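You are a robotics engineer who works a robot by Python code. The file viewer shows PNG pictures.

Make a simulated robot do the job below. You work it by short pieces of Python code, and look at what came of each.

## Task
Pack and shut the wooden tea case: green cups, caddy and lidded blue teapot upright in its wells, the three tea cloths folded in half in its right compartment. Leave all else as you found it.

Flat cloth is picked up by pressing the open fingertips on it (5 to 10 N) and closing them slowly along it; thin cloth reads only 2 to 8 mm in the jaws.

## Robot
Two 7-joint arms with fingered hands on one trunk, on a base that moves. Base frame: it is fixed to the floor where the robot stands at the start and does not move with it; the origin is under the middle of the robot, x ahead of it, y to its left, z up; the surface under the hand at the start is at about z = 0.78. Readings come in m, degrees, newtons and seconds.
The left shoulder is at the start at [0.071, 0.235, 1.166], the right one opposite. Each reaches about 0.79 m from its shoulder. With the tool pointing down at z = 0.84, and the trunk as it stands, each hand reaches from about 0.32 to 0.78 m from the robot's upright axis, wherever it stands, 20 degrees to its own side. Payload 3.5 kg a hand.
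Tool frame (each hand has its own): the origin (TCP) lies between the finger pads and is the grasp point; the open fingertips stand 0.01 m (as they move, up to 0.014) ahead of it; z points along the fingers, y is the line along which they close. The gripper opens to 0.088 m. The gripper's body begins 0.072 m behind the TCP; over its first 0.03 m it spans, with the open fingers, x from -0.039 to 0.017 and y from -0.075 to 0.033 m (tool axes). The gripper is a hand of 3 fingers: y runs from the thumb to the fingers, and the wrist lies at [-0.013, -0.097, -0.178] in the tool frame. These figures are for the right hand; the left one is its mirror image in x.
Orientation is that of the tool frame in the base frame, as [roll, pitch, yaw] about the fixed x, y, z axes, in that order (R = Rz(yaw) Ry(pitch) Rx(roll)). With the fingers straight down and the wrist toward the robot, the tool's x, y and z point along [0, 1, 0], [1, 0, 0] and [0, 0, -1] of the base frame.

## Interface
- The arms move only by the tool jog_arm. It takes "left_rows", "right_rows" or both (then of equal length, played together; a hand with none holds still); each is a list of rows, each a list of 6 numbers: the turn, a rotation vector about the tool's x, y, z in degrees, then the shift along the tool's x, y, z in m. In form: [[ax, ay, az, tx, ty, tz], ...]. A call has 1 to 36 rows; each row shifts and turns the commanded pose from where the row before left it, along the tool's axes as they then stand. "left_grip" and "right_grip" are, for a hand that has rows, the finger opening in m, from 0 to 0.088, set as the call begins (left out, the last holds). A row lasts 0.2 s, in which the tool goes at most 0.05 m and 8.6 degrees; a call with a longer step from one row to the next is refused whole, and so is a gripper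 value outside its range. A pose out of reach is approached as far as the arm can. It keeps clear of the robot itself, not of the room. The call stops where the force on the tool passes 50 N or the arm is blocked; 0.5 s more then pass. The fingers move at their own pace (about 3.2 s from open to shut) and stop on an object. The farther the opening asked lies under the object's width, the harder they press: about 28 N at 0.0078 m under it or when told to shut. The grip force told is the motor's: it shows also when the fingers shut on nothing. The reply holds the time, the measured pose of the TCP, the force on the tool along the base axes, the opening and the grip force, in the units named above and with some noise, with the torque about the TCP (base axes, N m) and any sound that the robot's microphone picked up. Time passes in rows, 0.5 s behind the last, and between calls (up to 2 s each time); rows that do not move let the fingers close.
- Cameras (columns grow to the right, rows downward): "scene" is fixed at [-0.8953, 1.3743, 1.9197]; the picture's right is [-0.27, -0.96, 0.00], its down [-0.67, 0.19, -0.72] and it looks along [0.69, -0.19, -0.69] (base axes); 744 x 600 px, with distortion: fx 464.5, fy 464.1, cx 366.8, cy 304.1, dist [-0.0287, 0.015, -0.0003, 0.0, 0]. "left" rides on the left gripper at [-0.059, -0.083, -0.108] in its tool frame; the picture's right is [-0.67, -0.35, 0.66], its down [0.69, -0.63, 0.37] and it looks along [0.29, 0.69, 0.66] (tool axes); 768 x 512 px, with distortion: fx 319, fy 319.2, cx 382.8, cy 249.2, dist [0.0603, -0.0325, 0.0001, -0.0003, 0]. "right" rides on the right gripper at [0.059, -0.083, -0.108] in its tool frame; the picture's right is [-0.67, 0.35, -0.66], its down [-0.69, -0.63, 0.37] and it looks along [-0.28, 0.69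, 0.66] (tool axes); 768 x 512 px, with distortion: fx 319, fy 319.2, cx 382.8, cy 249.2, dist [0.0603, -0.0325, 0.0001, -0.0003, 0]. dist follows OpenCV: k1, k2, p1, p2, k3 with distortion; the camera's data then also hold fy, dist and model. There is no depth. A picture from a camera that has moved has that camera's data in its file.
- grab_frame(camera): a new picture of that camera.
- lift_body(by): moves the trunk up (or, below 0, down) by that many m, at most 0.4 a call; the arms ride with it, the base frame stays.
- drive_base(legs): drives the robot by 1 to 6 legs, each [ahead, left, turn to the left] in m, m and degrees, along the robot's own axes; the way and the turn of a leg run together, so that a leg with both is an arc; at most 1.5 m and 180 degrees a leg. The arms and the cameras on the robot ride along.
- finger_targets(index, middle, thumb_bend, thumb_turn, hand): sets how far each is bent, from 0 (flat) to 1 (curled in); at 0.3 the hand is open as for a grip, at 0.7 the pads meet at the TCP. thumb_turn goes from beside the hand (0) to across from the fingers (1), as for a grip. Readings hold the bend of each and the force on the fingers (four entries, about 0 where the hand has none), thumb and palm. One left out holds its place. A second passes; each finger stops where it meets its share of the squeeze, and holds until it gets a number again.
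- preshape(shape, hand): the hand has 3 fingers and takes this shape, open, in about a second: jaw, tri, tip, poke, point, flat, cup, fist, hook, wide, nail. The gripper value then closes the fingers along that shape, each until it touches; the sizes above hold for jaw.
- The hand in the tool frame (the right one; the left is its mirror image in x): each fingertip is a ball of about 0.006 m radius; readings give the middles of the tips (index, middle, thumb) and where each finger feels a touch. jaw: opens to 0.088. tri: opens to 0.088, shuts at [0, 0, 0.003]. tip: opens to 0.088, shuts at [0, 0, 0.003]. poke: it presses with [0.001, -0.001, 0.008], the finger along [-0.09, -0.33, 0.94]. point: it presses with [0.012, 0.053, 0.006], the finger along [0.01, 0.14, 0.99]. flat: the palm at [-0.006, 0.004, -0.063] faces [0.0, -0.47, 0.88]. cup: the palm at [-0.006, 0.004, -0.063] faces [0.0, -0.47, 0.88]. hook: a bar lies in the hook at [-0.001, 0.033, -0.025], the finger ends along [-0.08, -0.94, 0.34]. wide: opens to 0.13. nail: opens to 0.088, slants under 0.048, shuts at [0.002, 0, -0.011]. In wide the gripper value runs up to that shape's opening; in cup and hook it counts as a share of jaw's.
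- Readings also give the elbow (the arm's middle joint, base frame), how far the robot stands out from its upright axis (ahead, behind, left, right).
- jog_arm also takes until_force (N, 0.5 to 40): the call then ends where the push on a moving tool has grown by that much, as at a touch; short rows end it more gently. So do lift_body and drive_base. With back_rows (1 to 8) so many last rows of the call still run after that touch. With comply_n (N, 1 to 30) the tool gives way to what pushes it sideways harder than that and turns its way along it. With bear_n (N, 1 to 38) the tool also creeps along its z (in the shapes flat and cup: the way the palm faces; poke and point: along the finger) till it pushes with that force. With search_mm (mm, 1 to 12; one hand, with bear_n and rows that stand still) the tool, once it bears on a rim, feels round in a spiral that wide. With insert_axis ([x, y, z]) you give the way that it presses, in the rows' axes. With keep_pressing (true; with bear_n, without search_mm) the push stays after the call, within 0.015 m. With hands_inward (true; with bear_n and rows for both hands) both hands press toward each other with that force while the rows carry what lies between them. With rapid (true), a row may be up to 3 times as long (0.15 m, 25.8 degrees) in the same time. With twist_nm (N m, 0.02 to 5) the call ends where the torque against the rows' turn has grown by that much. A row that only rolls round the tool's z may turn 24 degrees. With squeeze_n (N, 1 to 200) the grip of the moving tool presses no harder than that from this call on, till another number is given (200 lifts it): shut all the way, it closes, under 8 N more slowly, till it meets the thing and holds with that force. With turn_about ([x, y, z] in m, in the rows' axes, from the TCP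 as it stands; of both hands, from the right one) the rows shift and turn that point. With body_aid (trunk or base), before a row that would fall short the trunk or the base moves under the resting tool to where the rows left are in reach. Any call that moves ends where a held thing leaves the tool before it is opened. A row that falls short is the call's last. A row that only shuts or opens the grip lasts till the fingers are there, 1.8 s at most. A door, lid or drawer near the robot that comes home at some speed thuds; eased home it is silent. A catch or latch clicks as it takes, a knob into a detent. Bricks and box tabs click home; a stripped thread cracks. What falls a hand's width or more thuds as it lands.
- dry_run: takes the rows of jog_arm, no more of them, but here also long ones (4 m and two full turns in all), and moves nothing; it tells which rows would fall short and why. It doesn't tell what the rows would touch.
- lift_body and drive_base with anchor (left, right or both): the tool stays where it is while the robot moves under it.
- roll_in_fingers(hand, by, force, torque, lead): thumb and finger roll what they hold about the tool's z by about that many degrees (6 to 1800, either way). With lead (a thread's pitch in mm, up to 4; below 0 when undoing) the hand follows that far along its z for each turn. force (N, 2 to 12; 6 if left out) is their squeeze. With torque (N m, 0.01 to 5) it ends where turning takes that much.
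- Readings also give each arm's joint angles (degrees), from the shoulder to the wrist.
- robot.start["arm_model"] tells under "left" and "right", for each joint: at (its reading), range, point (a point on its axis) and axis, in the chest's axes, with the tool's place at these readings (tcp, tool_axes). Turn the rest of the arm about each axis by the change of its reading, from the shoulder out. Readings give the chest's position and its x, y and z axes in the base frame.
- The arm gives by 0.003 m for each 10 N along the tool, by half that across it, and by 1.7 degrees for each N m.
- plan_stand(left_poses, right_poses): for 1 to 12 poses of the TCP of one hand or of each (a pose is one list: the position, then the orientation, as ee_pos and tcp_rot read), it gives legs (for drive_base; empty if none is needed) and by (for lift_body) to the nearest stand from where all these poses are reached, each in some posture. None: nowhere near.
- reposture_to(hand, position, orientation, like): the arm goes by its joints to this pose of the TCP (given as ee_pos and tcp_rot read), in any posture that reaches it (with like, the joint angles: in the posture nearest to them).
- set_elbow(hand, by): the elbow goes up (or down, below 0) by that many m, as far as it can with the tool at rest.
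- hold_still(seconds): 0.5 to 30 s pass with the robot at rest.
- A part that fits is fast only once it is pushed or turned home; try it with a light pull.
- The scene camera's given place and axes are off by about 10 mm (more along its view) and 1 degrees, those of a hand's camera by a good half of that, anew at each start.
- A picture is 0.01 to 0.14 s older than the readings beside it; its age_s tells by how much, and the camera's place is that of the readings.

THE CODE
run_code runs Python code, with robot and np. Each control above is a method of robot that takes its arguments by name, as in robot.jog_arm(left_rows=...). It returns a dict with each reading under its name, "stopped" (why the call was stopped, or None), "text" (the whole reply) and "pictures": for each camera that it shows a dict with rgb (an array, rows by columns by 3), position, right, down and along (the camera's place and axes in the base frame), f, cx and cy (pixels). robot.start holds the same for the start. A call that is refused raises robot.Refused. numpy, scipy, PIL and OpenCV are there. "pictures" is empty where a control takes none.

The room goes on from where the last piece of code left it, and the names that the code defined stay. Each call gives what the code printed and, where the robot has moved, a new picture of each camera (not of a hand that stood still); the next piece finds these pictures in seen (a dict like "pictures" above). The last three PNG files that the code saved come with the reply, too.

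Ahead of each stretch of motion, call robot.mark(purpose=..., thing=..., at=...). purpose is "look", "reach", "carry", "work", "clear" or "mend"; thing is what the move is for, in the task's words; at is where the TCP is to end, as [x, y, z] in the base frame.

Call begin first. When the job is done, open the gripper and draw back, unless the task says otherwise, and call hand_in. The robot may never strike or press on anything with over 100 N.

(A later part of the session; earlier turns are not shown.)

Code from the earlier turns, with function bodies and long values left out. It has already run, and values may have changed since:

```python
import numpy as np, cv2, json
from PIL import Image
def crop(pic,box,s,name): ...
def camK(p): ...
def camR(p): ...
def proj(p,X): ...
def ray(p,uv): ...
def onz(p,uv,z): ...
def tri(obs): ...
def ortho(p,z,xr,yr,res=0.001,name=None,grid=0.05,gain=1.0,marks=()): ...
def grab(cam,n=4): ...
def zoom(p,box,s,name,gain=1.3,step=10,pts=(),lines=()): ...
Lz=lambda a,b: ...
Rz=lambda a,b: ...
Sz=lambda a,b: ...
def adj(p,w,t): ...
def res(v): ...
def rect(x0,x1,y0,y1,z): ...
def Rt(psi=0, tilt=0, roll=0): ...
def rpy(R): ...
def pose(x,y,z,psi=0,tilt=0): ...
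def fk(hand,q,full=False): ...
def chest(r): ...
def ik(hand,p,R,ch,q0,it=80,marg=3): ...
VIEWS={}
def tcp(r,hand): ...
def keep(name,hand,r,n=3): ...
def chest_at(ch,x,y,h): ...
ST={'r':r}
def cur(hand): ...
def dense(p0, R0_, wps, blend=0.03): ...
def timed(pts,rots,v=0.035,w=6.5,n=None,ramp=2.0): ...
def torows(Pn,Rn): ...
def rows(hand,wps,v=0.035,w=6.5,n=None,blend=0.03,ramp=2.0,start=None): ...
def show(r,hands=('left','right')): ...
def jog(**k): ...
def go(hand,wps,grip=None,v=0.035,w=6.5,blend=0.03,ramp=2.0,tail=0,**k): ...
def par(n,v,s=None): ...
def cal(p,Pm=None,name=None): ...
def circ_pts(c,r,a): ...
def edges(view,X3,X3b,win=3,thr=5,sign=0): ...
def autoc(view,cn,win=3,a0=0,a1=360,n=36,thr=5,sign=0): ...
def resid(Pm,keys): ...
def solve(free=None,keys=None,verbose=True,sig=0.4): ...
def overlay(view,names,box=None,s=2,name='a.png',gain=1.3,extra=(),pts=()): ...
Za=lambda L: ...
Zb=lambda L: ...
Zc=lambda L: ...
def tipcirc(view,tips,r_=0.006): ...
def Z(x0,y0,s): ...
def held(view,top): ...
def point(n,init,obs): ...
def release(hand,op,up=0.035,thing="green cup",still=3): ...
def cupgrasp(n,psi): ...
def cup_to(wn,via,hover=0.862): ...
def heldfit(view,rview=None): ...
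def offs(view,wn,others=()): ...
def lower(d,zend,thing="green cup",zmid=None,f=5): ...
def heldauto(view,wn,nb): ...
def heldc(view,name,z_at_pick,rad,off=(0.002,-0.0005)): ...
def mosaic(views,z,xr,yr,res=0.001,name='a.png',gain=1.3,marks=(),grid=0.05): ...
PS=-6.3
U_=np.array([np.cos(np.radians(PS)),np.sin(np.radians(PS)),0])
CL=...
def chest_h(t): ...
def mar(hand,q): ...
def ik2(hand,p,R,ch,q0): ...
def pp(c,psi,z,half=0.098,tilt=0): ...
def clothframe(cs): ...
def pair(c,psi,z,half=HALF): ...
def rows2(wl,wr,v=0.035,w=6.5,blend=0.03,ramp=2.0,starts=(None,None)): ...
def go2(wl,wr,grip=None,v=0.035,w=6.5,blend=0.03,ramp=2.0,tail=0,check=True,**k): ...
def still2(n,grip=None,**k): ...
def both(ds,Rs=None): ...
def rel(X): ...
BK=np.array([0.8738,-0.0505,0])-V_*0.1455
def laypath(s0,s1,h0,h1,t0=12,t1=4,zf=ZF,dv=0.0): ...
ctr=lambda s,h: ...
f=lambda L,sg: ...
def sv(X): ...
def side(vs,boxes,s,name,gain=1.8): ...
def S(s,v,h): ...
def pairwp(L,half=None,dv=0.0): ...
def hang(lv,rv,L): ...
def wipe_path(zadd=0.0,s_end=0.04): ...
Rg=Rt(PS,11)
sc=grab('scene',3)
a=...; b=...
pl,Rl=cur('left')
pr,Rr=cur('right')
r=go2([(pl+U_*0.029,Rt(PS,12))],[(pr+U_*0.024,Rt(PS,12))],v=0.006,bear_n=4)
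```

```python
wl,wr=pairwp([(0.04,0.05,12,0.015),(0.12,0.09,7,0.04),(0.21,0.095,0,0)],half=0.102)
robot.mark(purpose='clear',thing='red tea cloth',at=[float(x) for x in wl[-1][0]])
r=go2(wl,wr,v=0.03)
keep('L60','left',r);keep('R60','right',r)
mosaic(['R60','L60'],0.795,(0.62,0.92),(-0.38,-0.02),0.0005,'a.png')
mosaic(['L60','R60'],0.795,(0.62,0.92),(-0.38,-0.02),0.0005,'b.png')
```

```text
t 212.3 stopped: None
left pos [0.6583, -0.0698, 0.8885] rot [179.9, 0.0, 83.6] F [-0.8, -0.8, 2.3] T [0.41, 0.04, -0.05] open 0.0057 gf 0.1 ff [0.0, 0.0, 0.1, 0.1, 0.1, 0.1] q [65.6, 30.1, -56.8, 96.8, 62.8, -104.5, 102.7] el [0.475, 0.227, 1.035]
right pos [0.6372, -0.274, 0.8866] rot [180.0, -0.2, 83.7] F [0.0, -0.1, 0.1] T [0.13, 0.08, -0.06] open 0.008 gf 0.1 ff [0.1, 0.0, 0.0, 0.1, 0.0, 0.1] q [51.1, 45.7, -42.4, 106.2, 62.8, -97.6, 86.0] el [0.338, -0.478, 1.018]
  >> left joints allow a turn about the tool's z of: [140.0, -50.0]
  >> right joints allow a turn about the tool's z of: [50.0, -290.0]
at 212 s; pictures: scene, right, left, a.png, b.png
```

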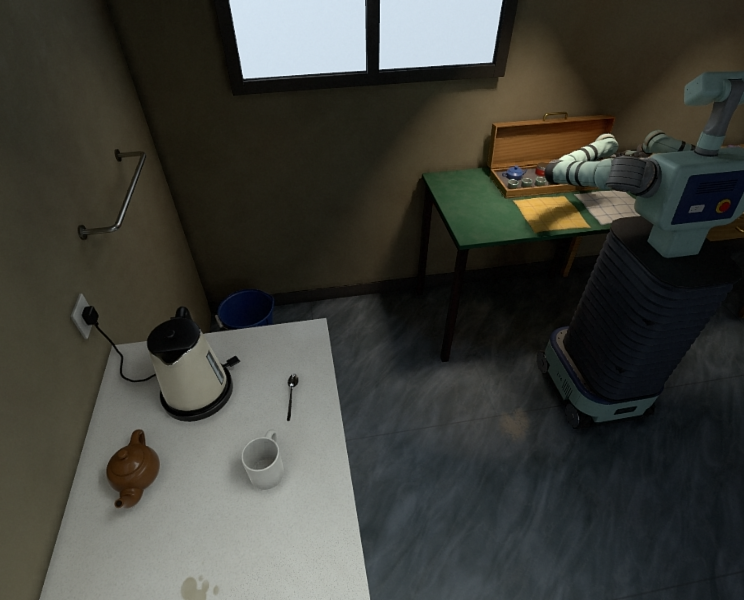

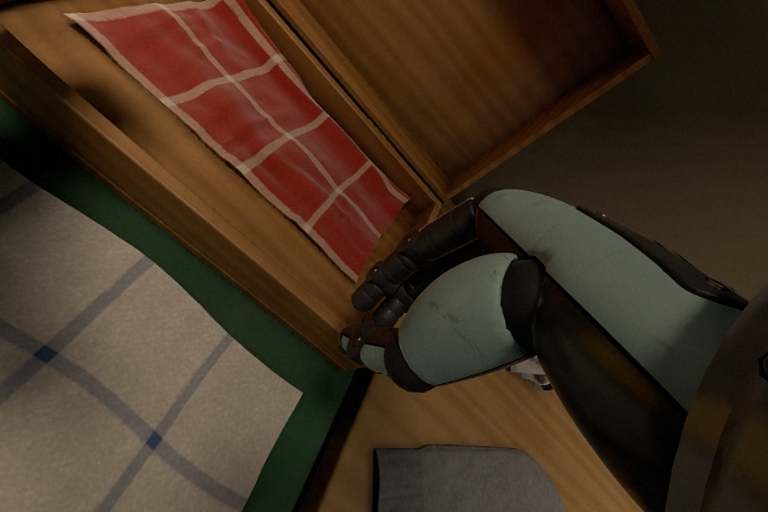

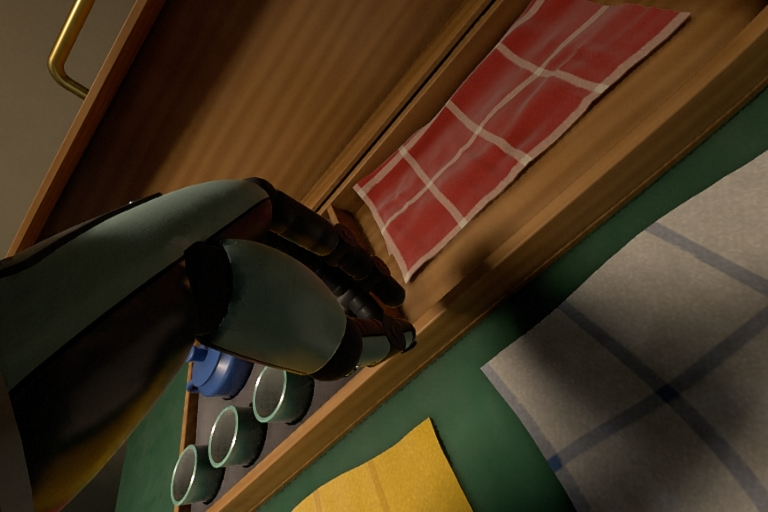

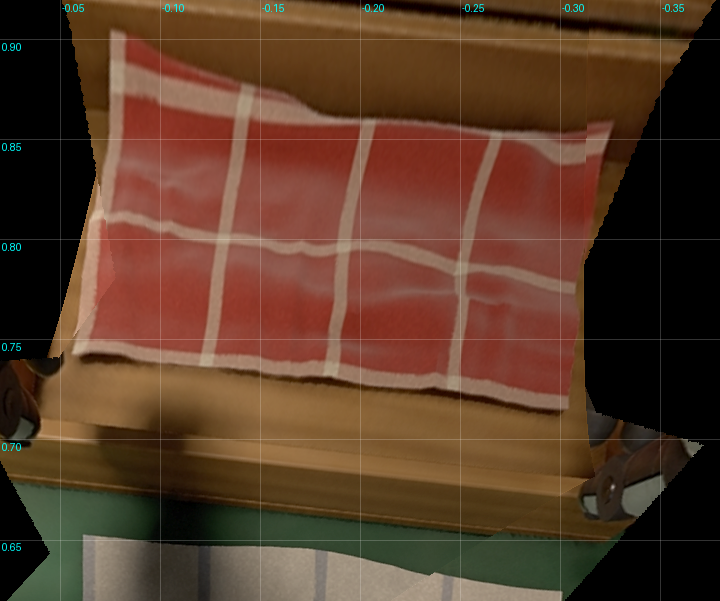

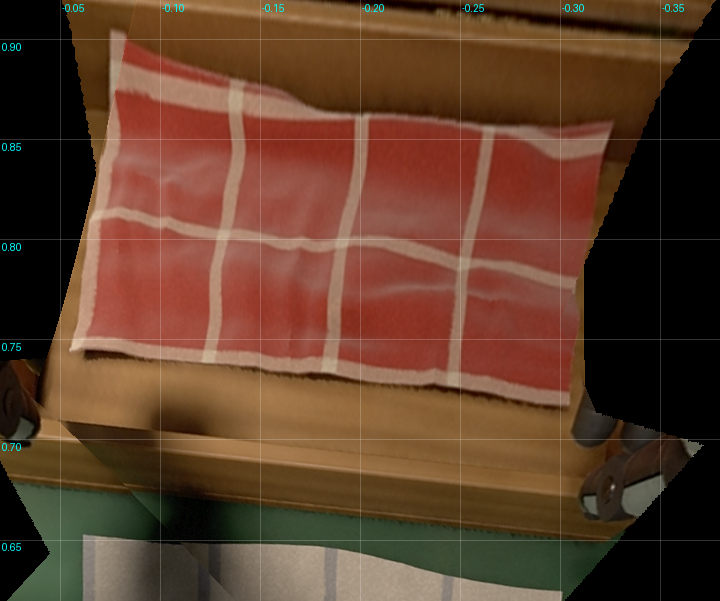

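```python
zoom(VIEWS['L60'],(340,0,720,300),3,'a.png',step=20)
zoom(VIEWS['R60'],(50,0,430,300),3,'b.png',step=20)
mosaic(['L60','R60'],0.785,(0.38,0.70),(-0.34,0.02),0.0005,'c.png',marks=[(0.5325,-0.067),(0.5025,-0.271)])
```

```text
at 212 s; pictures: a.png, b.png, c.png
```

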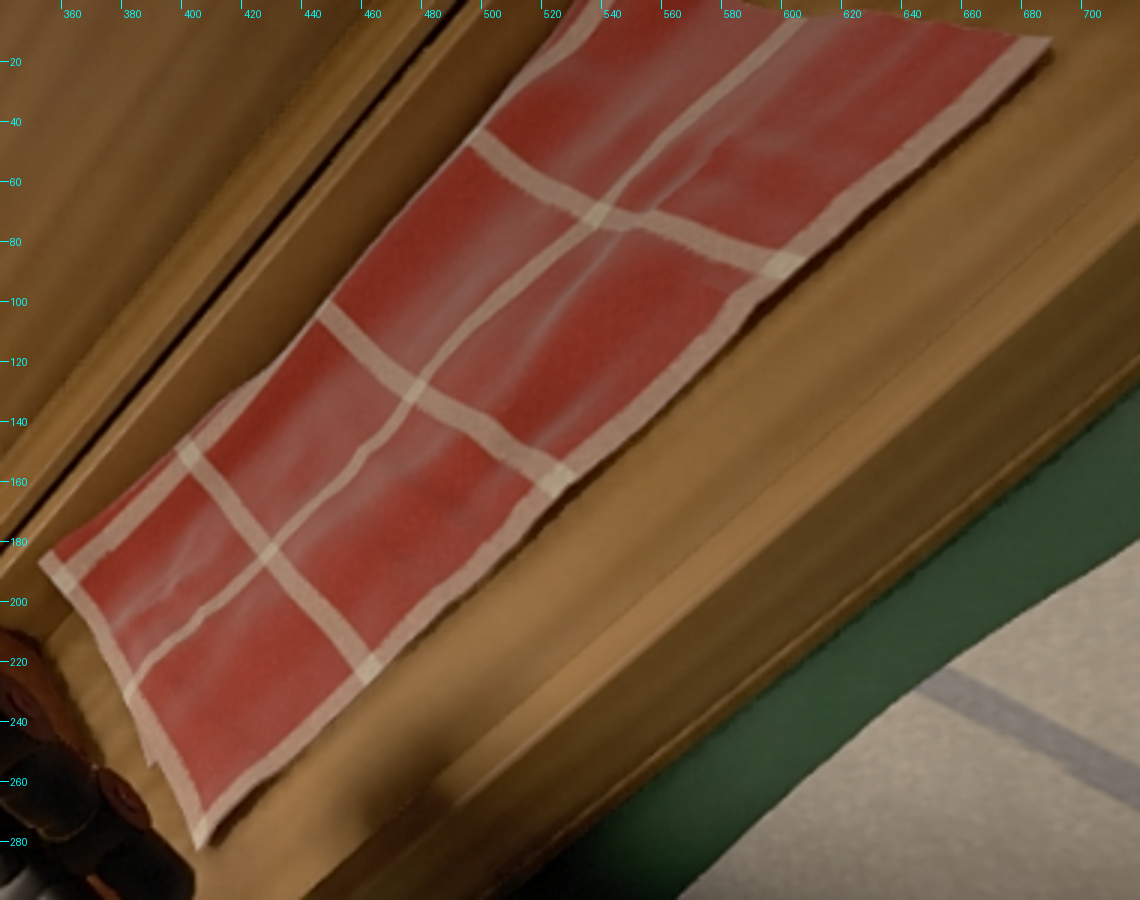

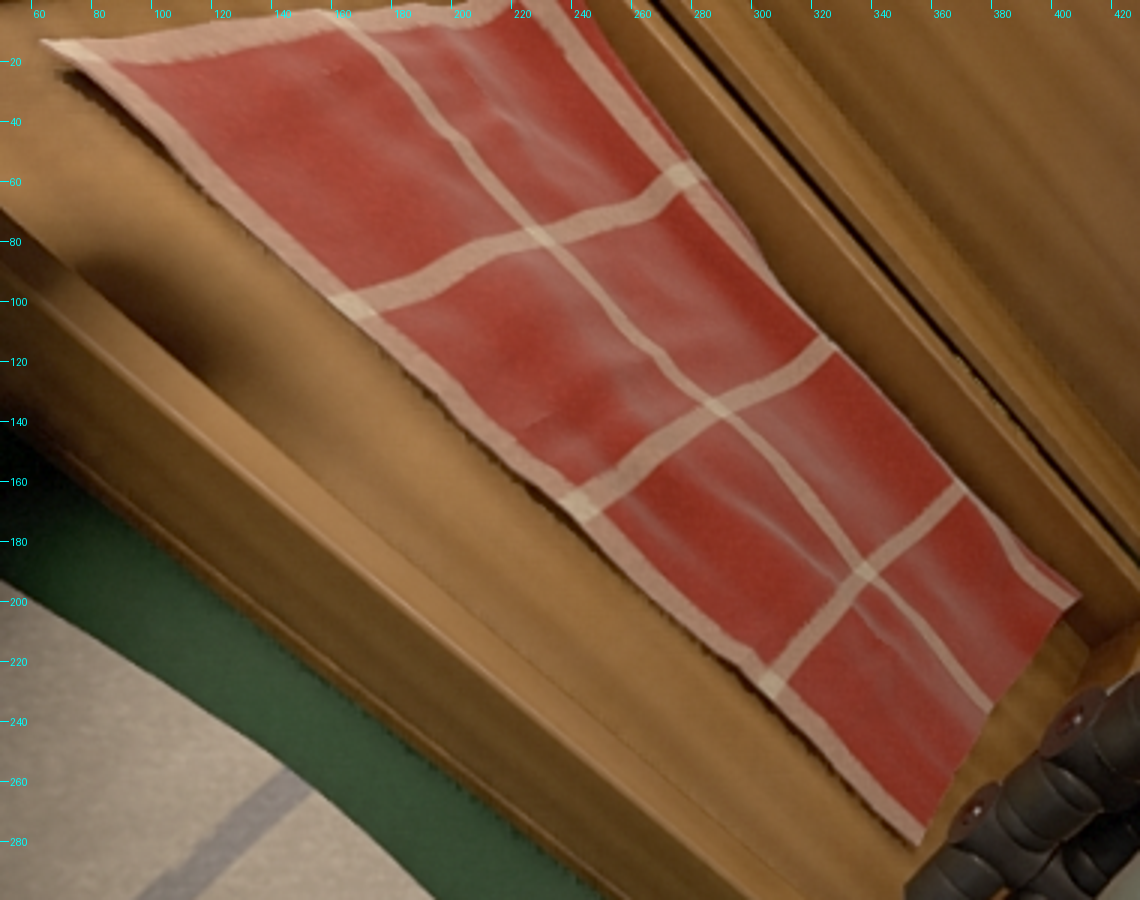

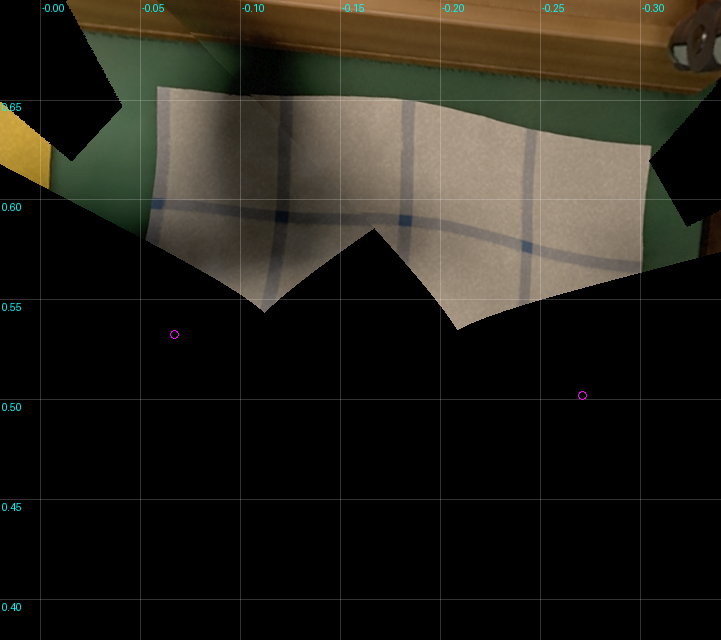

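```python
L=cal('L60');R_=cal('R60')
for n,uv in [('lowerL',(389,255)),('upperL',(406,282)),('upperR',(690,12))]:
    print(n,sv(onz(L,uv,0.794).ravel()),sv(onz(L,uv,0.799).ravel()))
hang('L60','R60',[('upperL',(406,282),(63,13)),('upperR',(690,12),(356,281)),('x1',(429,184),(230,78)),('x2',(478,129),(289,136)),('x3',(539,71),(338,190)),('m1',(402,150),(277,58)),('e1',(463,222),(168,101)),('e2',(525,159),(243,168)),('e3',(600,88),(306,227))])
# fold's left end against the back wall plane
d=ray(L,(354,185))[0];o=np.array(L['position'])
for s0 in (0.002,0.008):
    t=((BK-U_*s0-o)@U_)/(d@U_);print('foldL',sv(o+t*d))
print(CL)
```

```text
lowerL [0.091 0.127 0.002] [0.096 0.124 0.007]
upperL [0.128 0.125 0.002] [0.132 0.123 0.007]
upperR [ 0.128 -0.125  0.002] [ 0.132 -0.12   0.007]
upperL [0.132 0.123 0.008] 0.6
upperR [ 0.128 -0.124  0.004] 1.3
x1 [0.062 0.057 0.002] 0.8
x2 [ 0.063 -0.003  0.006] 0.4
x3 [ 0.064 -0.064  0.002] 0.9
m1 [0.009 0.053 0.013] 0.1
e1 [0.122 0.058 0.001] 1.1
e2 [ 0.124 -0.003  0.006] 0.7
e3 [ 0.123 -0.064  0.005] 0.9
foldL [0.002 0.113 0.024]
foldL [0.008 0.111 0.028]
{'yellow': [(0.6905, 0.2403), (0.6583, -0.0089), (0.44, 0.2732), (0.4084, 0.0268)], 'white': [(0.6569, -0.0586), (0.6261, -0.3071), (0.409, -0.025), (0.378, -0.274)], 'red': [(0.7255, 0.5427), (0.6912, 0.2914), (0.4714, 0.5735), (0.442, 0.3236)]}
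at 212 s; pictures: none, as the robot has not moved
```

```python
ch=chest(ST['r'])
def two(sl,sr,h,t,half=0.108):return (S(sl,half,h),Rt(PS,t)),(S(sr,-half,h),Rt(PS,t))
seq=[two(0.13,0.13,0.07,0),two(0.1045,0.107,0.02,0),two(0.132,0.134,0.01,0),two(0.09,0.09,0.06,2),two(0.05,0.05,0.07,4),two(0.1,0.1,0.02,0)]
a,b=rows2([x[0]+(0.01,) for x in seq],[x[1]+(0.01,) for x in seq],v=0.03)
print(len(a),robot.dry_run(left_rows=a,right_rows=b)['text'])
```

```text
13 every row is in reach
left fingertips at the last pose, as now bent (base frame): [[0.778, -0.082, 0.808], [0.78, -0.068, 0.808], [0.76, -0.075, 0.808]]
right fingertips at the last pose, as now bent (base frame): [[0.756, -0.287, 0.809], [0.755, -0.301, 0.809], [0.737, -0.29, 0.81]]
at 212 s; pictures: scene
```

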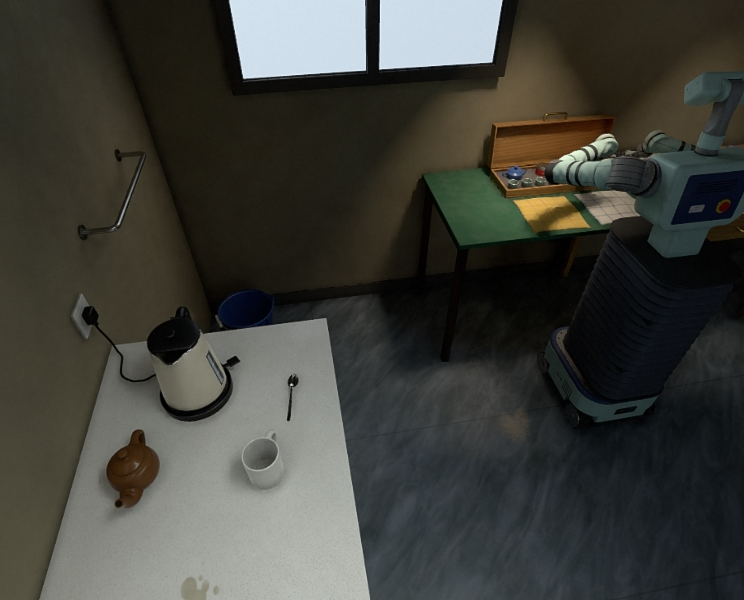

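```python
wl=[(S(0.11,0.108,0.06),Rt(PS,0),0.03),(S(0.104,0.108,0.018),Rt(PS,0),0)]
wr=[(S(0.11,-0.108,0.06),Rt(PS,0),0.03),(S(0.106,-0.108,0.018),Rt(PS,0),0)]
robot.mark(purpose='mend',thing='red tea cloth',at=[float(x) for x in wl[-1][0]])
r=go2(wl,wr,v=0.028,left_grip=0.031,right_grip=0.026)
keep('L61','left',r);keep('R61','right',r)
for h in('left','right'):
    p,R=cur(h);print(h,[sv(p+R@np.array(t)) for t in r[h+'_fingertips']])
```

```text
t 214.4 stopped: None
left pos [0.7662, -0.0763, 0.8083] rot [-179.8, -0.1, 83.6] F [-2.2, 1.6, 0.9] T [0.05, -0.33, -0.19] open 0.0292 gf 0.0 ff [0.1, 0.0, 0.0, 0.0, 0.1, 0.0] q [70.3, 18.0, -59.8, 54.9, 51.7, -70.5, 76.2] el [0.478, 0.158, 1.036]
right pos [0.7413, -0.2901, 0.8103] rot [180.0, -0.2, 83.7] F [0.7, 2.6, 0.1] T [-0.04, 0.16, -0.19] open 0.0242 gf 0.1 ff [0.0, 0.0, 0.0, 0.0, 0.0, 0.0] q [57.8, 32.7, -45.6, 68.4, 52.0, -71.0, 62.8] el [0.38, -0.414, 1.01]
  >> left joints allow a turn about the tool's z of: [60.0, -40.0]
  >> right joints allow a turn about the tool's z of: [70.0, -70.0]
left [array([0.083, 0.103, 0.013]), array([0.083, 0.117, 0.013]), array([0.125, 0.108, 0.013])]
right [array([ 0.088, -0.103,  0.015]), array([ 0.086, -0.116,  0.016]), array([ 0.126, -0.108,  0.015])]
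at 214 s; pictures: scene, right, left
```

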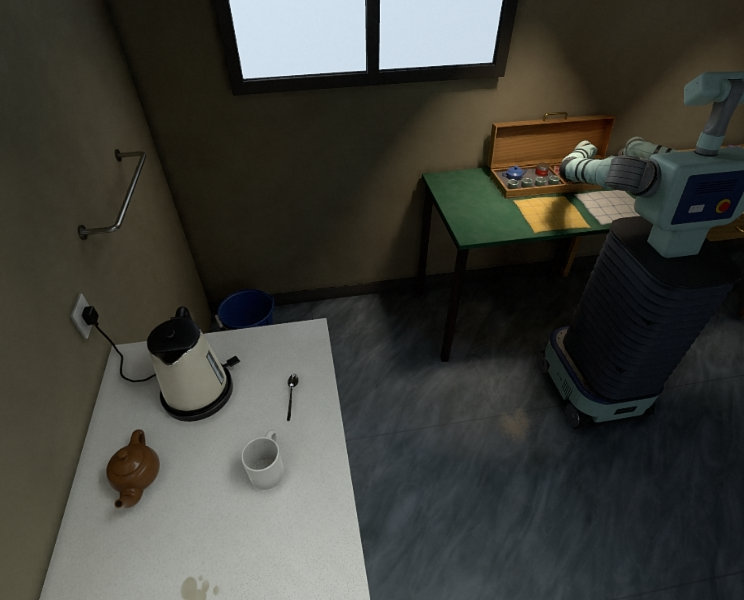

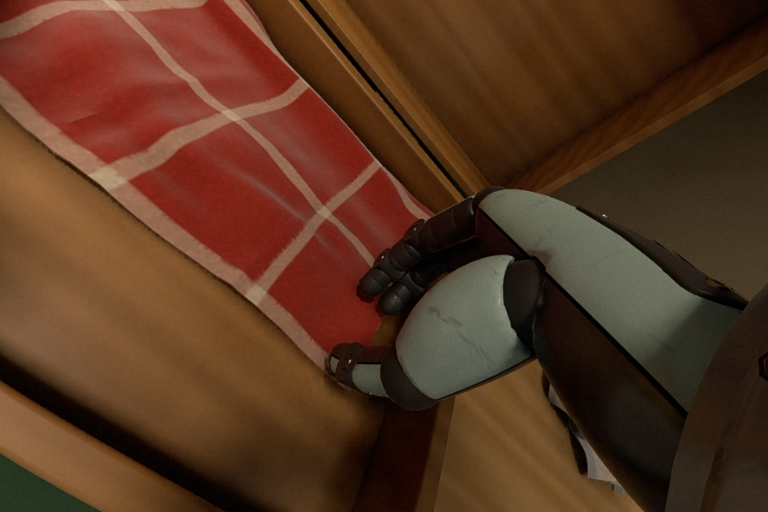

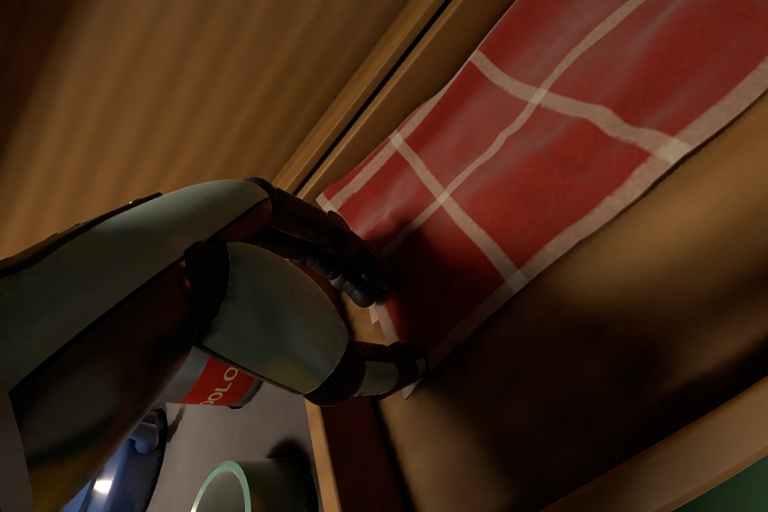

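```python
r=still2(5,bear_n=5)
for h in('left','right'):
    p,R=cur(h);print(h,[sv(p+R@np.array(t)) for t in r[h+'_fingertips']])
pl,Rl=cur('left');pr,Rr=cur('right')
assert sv(pl)[2]<0.0125 and sv(pr)[2]<0.0125
r=go2([(pl-U_*0.026,Rl)],[(pr-U_*0.026,Rr)],v=0.005,tail=2,grip=0.0,squeeze_n=20,bear_n=5)
keep('L62','left',r);keep('R62','right',r)
for h in('left','right'):
    p,R=cur(h);print(h,[sv(p+R@np.array(t)) for t in r[h+'_fingertips']])
```

```text
t 215.7 stopped: None
left pos [0.7664, -0.0762, 0.8027] rot [-179.8, -0.1, 83.5] F [0.1, -0.6, 1.1] T [0.2, 0.05, -0.05] open 0.0292 gf 0.0 ff [0.0, 0.0, 0.0, 0.0, 0.0, 0.1] q [70.0, 17.6, -60.0, 53.9, 51.1, -69.4, 75.7] el [0.477, 0.157, 1.034]
right pos [0.741, -0.291, 0.8042] rot [180.0, -0.2, 83.7] F [0.4, -0.1, 0.9] T [0.11, 0.18, 0.14] open 0.0242 gf 0.2 ff [0.1, 0.0, 0.0, 0.0, 0.0, 0.0] q [57.5, 32.4, -45.8, 67.6, 51.4, -69.9, 62.4] el [0.38, -0.413, 1.008]
  >> left_mean force: [-1.51, 0.1, 0.62]
  >> right_mean force: [0.21, -0.21, 0.96]
  >> left joints allow a turn about the tool's z of: [60.0, -40.0]
  >> right joints allow a turn about the tool's z of: [70.0, -60.0]
left [array([0.083, 0.103, 0.008]), array([0.083, 0.117, 0.008]), array([0.125, 0.109, 0.008])]
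right [array([ 0.088, -0.104,  0.009]), array([ 0.086, -0.117,  0.009]), array([ 0.127, -0.109,  0.009])]
t 218.2 stopped: None
left pos [0.7401, -0.0732, 0.8002] rot [-179.9, -0.1, 83.6] F [-0.7, 0.1, 3.0] T [0.33, -0.05, -0.19] open 0.0 gf 19.7 ff [0.0, 0.1, 0.1, 0.1, 0.0, 0.0] q [66.5, 20.6, -59.9, 64.1, 49.8, -75.1, 81.8] el [0.472, 0.178, 1.021]
right pos [0.7155, -0.287, 0.8013] rot [179.9, -0.2, 83.6] F [2.8, 2.3, 3.9] T [0.1, 0.35, -0.01] open 0.0 gf 20.0 ff [0.0, 0.0, 0.1, 0.0, 0.0, 0.1] q [53.6, 34.7, -45.4, 76.0, 50.2, -73.5, 67.1] el [0.363, -0.428, 0.997]
  >> left_mean force: [-1.17, 0.52, 3.53]
  >> right_mean force: [2.99, 1.92, 3.66]
  >> left joints allow a turn about the tool's z of: [70.0, -50.0]
  >> right joints allow a turn about the tool's z of: [80.0, -80.0]
left [array([0.131, 0.103, 0.006]), array([0.131, 0.117, 0.006]), array([0.13 , 0.111, 0.006])]
right [array([ 0.13 , -0.1  ,  0.006]), array([ 0.135, -0.116,  0.006]), array([ 0.127, -0.107,  0.008])]
at 220 s; pictures: scene, right, left
```

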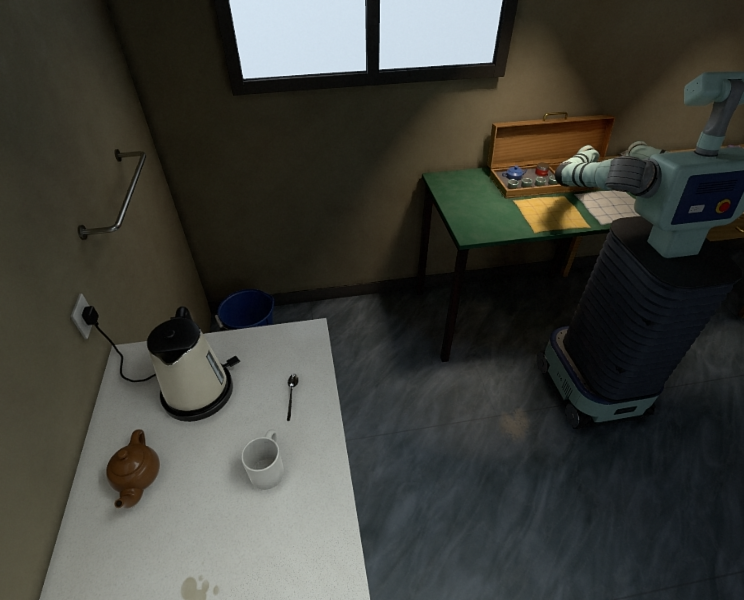

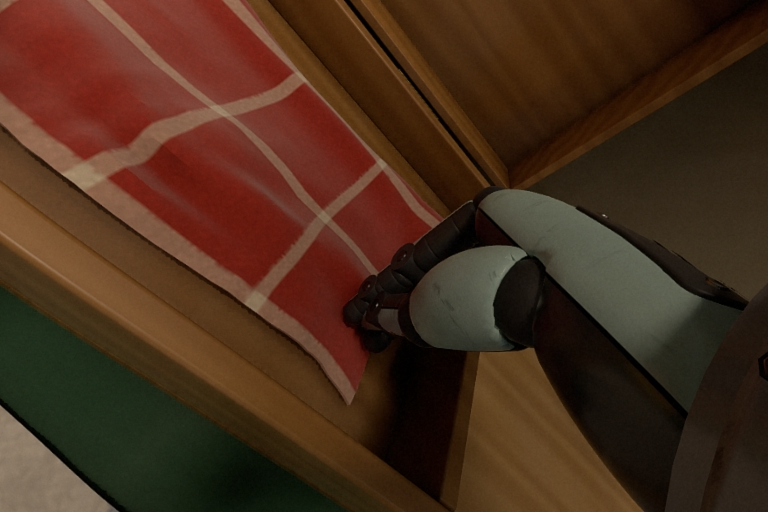

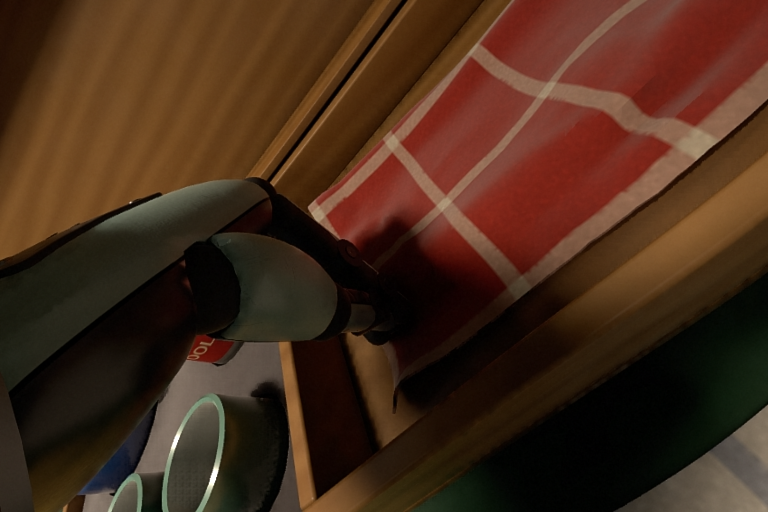

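```python
zoom(VIEWS['L62'],(280,160,560,440),4,'a.png',gain=2.0,step=20)
zoom(VIEWS['R62'],(220,160,500,440),4,'b.png',gain=1.6,step=20)
mosaic(['L62','R62'],0.795,(0.66,0.90),(-0.34,-0.03),0.0004,'c.png',gain=1.6)
print(r['text'])
```

```text
time_s: 218.2
left_ee_pos: [0.7401, -0.0732, 0.8002]
left_tcp_rot: [-179.9, -0.1, 83.6]
left_wrist_force: [-0.7, 0.1, 3.0]
left_mean force: [-1.17, 0.52, 3.53]
left_ft_torque: [0.33, -0.05, -0.19]
left_opening: 0.0
left_grasp_force: 19.7
left_shape: jaw
left_bend: [0.72, 0.72, 0.7, 1.0]
left_finger forces: [0.0, 0.1, 0.1, 0.1, 0.0, 0.0]
left_fingertips: [[-0.0052, -0.0005, 0.0021], [0.0092, -0.001, 0.0021], [0.0023, 0.0007, 0.0022]]
left_joint angles: [66.5, 20.6, -59.9, 64.1, 49.8, -75.1, 81.8]
left_elbow: [0.472, 0.178, 1.021]
right_ee_pos: [0.7155, -0.287, 0.8013]
right_tcp_rot: [179.9, -0.2, 83.6]
right_wrist_force: [2.8, 2.3, 3.9]
right_mean force: [2.99, 1.92, 3.66]
right_ft_torque: [0.1, 0.35, -0.01]
right_opening: 0.0
right_grasp_force: 20.0
right_shape: jaw
right_bend: [0.71, 0.72, 0.7, 1.0]
right_finger forces: [0.0, 0.0, 0.1, 0.0, 0.0, 0.1]
right_fingertips: [[0.0065, 0.0014, 0.003], [-0.0092, -0.0033, 0.0031], [-0.0004, 0.0043, 0.0017]]
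right_joint angles: [53.6, 34.7, -45.4, 76.0, 50.2, -73.5, 67.1]
right_elbow: [0.363, -0.428, 0.997]
left joints allow a turn about the tool's z of: [70.0, -50.0]
right joints allow a turn about the tool's z of: [80.0, -80.0]
trunk travel left (down, up): [-0.233, 0.222]
robot x, y, heading: [0.1092, -0.0491, -6.4]
stands out: [0.67, 0.26, 0.34, 0.43]
chest position: [0.1222, -0.0465, 1.1565]
chest axes: [[0.9849, -0.1102, -0.1334], [0.1113, 0.9938, 0.0003], [0.1325, -0.0151, 0.9911]]
at 220 s; pictures: a.png, b.png, c.png
```

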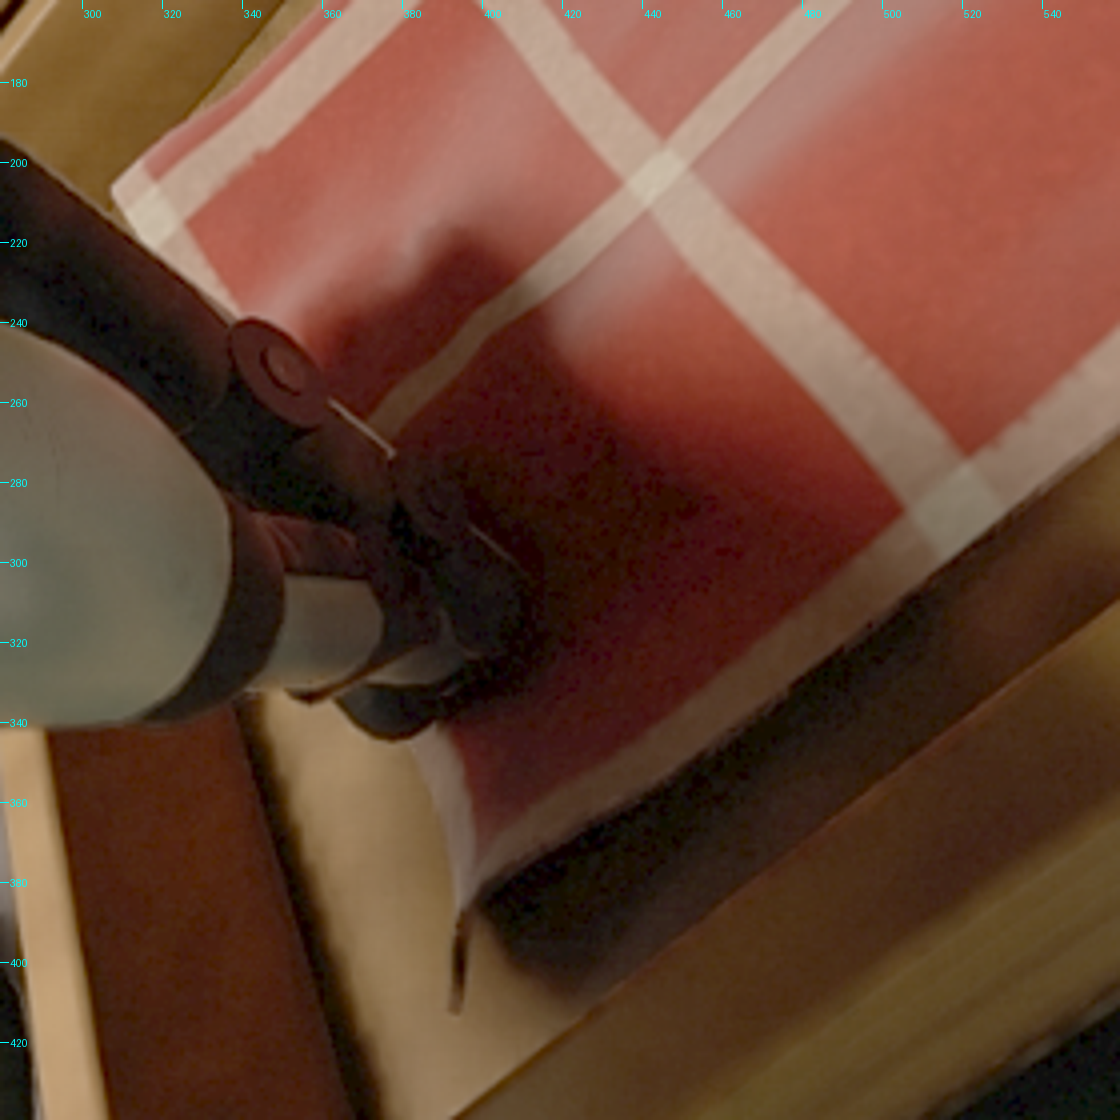

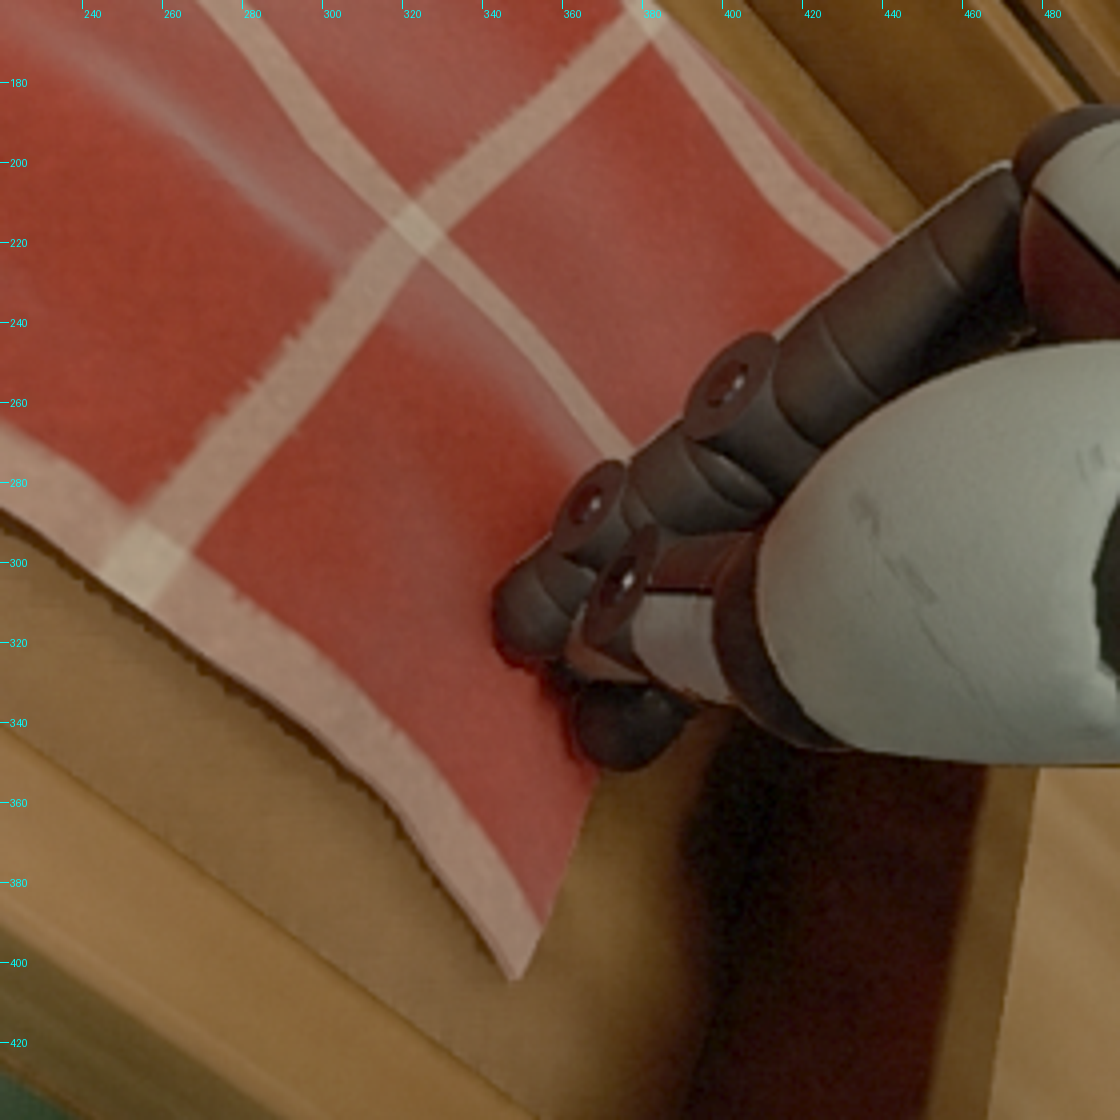

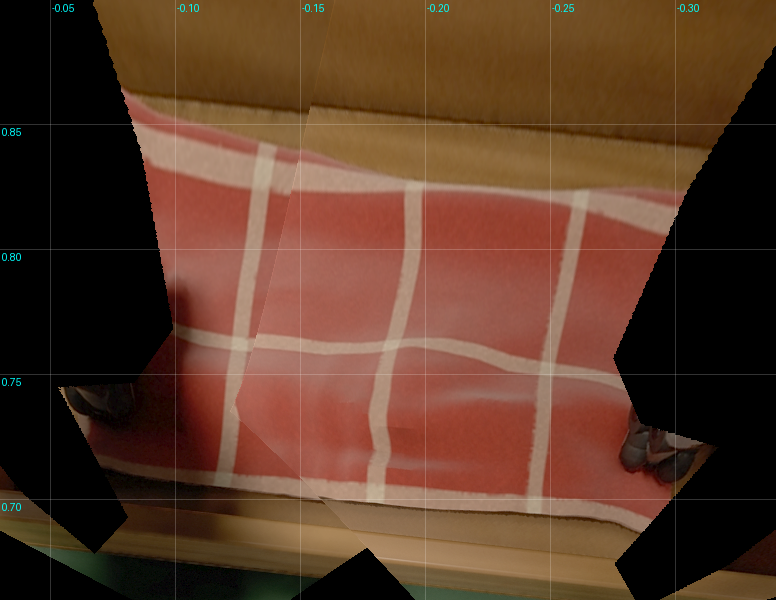

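```python
hang('L62','R62',[('fold v0',(477,50),(299,78)),('x v0',(543,92),(217,110)),('edge v0',(700,145),(83,177))])
L=cal('L62');R_=cal('R62')
for n,c,uv,z in [('upR',R_,(349,404),0.796),('edgeR',R_,(253,308),0.796),('edgeL',L,(522,293),0.796),('upL',L,(395,388),0.80),('foldL',L,(308,207),0.805),('foldL',L,(308,207),0.812)]:
    print(n,sv(onz(c,uv,z).ravel()))
p,R=cur('right');o=R.T@(np.array(R_['position'])-p)
for uv in [(365,330),(385,335),(400,338),(415,343),(430,347),(455,350),(480,351),(525,350)]:
    d=R.T@ray(R_,uv)[0]
    print(uv,[(o+d*(x0-o[0])/d[0]).round(3) for x0 in(0.0,-0.006)])
```

```text
fold v0 [ 0.043 -0.006  0.007] 1.6
x v0 [ 0.098 -0.001  0.003] 0.3
edge v0 [ 0.158 -0.003  0.005] 3.3
upR [ 0.163 -0.12   0.004]
edgeR [ 0.156 -0.067  0.004]
edgeL [0.16  0.06  0.004]
upL [0.159 0.118 0.008]
foldL [0.023 0.125 0.013]
foldL [0.036 0.12  0.02 ]
(365, 330) [array([ 0.   , -0.007, -0.004]), array([-0.006,  0.   ,  0.008])]
(385, 335) [array([ 0.   , -0.014, -0.02 ]), array([-0.006, -0.007, -0.011])]
(400, 338) [array([ 0.   , -0.017, -0.03 ]), array([-0.006, -0.011, -0.021])]
(415, 343) [array([ 0.   , -0.021, -0.039]), array([-0.006, -0.015, -0.031])]
(430, 347) [array([ 0.   , -0.024, -0.046]), array([-0.006, -0.018, -0.039])]
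(455, 350) [array([ 0.   , -0.027, -0.056]), array([-0.006, -0.022, -0.05 ])]
(480, 351) [array([ 0.   , -0.029, -0.064]), array([-0.006, -0.024, -0.059])]
(525, 350) [array([-0.   , -0.031, -0.076]), array([-0.006, -0.026, -0.072])]
at 220 s; pictures: none, as the robot has not moved
```

```python
wl=[(S(0.131,0.108,0.02),Rt(PS,0),0.006),(S(0.135,0.104,0.045),Rt(PS,0),0)]
wr=[(S(0.131,-0.108,0.02),Rt(PS,0),0.006),(S(0.135,-0.104,0.045),Rt(PS,0),0)]
robot.mark(purpose='mend',thing='red tea cloth',at=[float(x) for x in wl[-1][0]])
r=go2(wl,wr,v=0.015)
keep('L63','left',r);keep('R63','right',r)
zoom(VIEWS['L63'],(280,160,560,440),4,'a.png',gain=2.0,step=20)
zoom(VIEWS['R63'],(220,160,500,440),4,'b.png',gain=1.6,step=20)
```

```text
t 222.2 stopped: None
left pos [0.7353, -0.077, 0.836] rot [-179.8, -0.1, 83.6] F [-0.6, 1.5, 0.7] T [-0.06, 0.0, -0.32] open 0.0 gf 3.2 ff [0.1, 0.1, 0.0, 0.0, 0.1, 0.1] q [67.8, 22.4, -57.4, 70.1, 53.4, -82.6, 84.2] el [0.477, 0.185, 1.031]
right pos [0.7125, -0.2842, 0.8348] rot [180.0, 0.2, 83.6] F [1.4, 1.4, -1.4] T [-0.1, 0.14, -0.12] open 0.0 gf 2.7 ff [0.1, 0.1, 0.0, 0.1, 0.0, 0.0] q [55.0, 36.4, -43.6, 81.0, 53.9, -80.7, 69.7] el [0.366, -0.434, 1.007]
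  >> left joints allow a turn about the tool's z of: [80.0, -60.0]
  >> right joints allow a turn about the tool's z of: [90.0, -90.0]
at 223 s; pictures: scene, right, left, a.png, b.png
```

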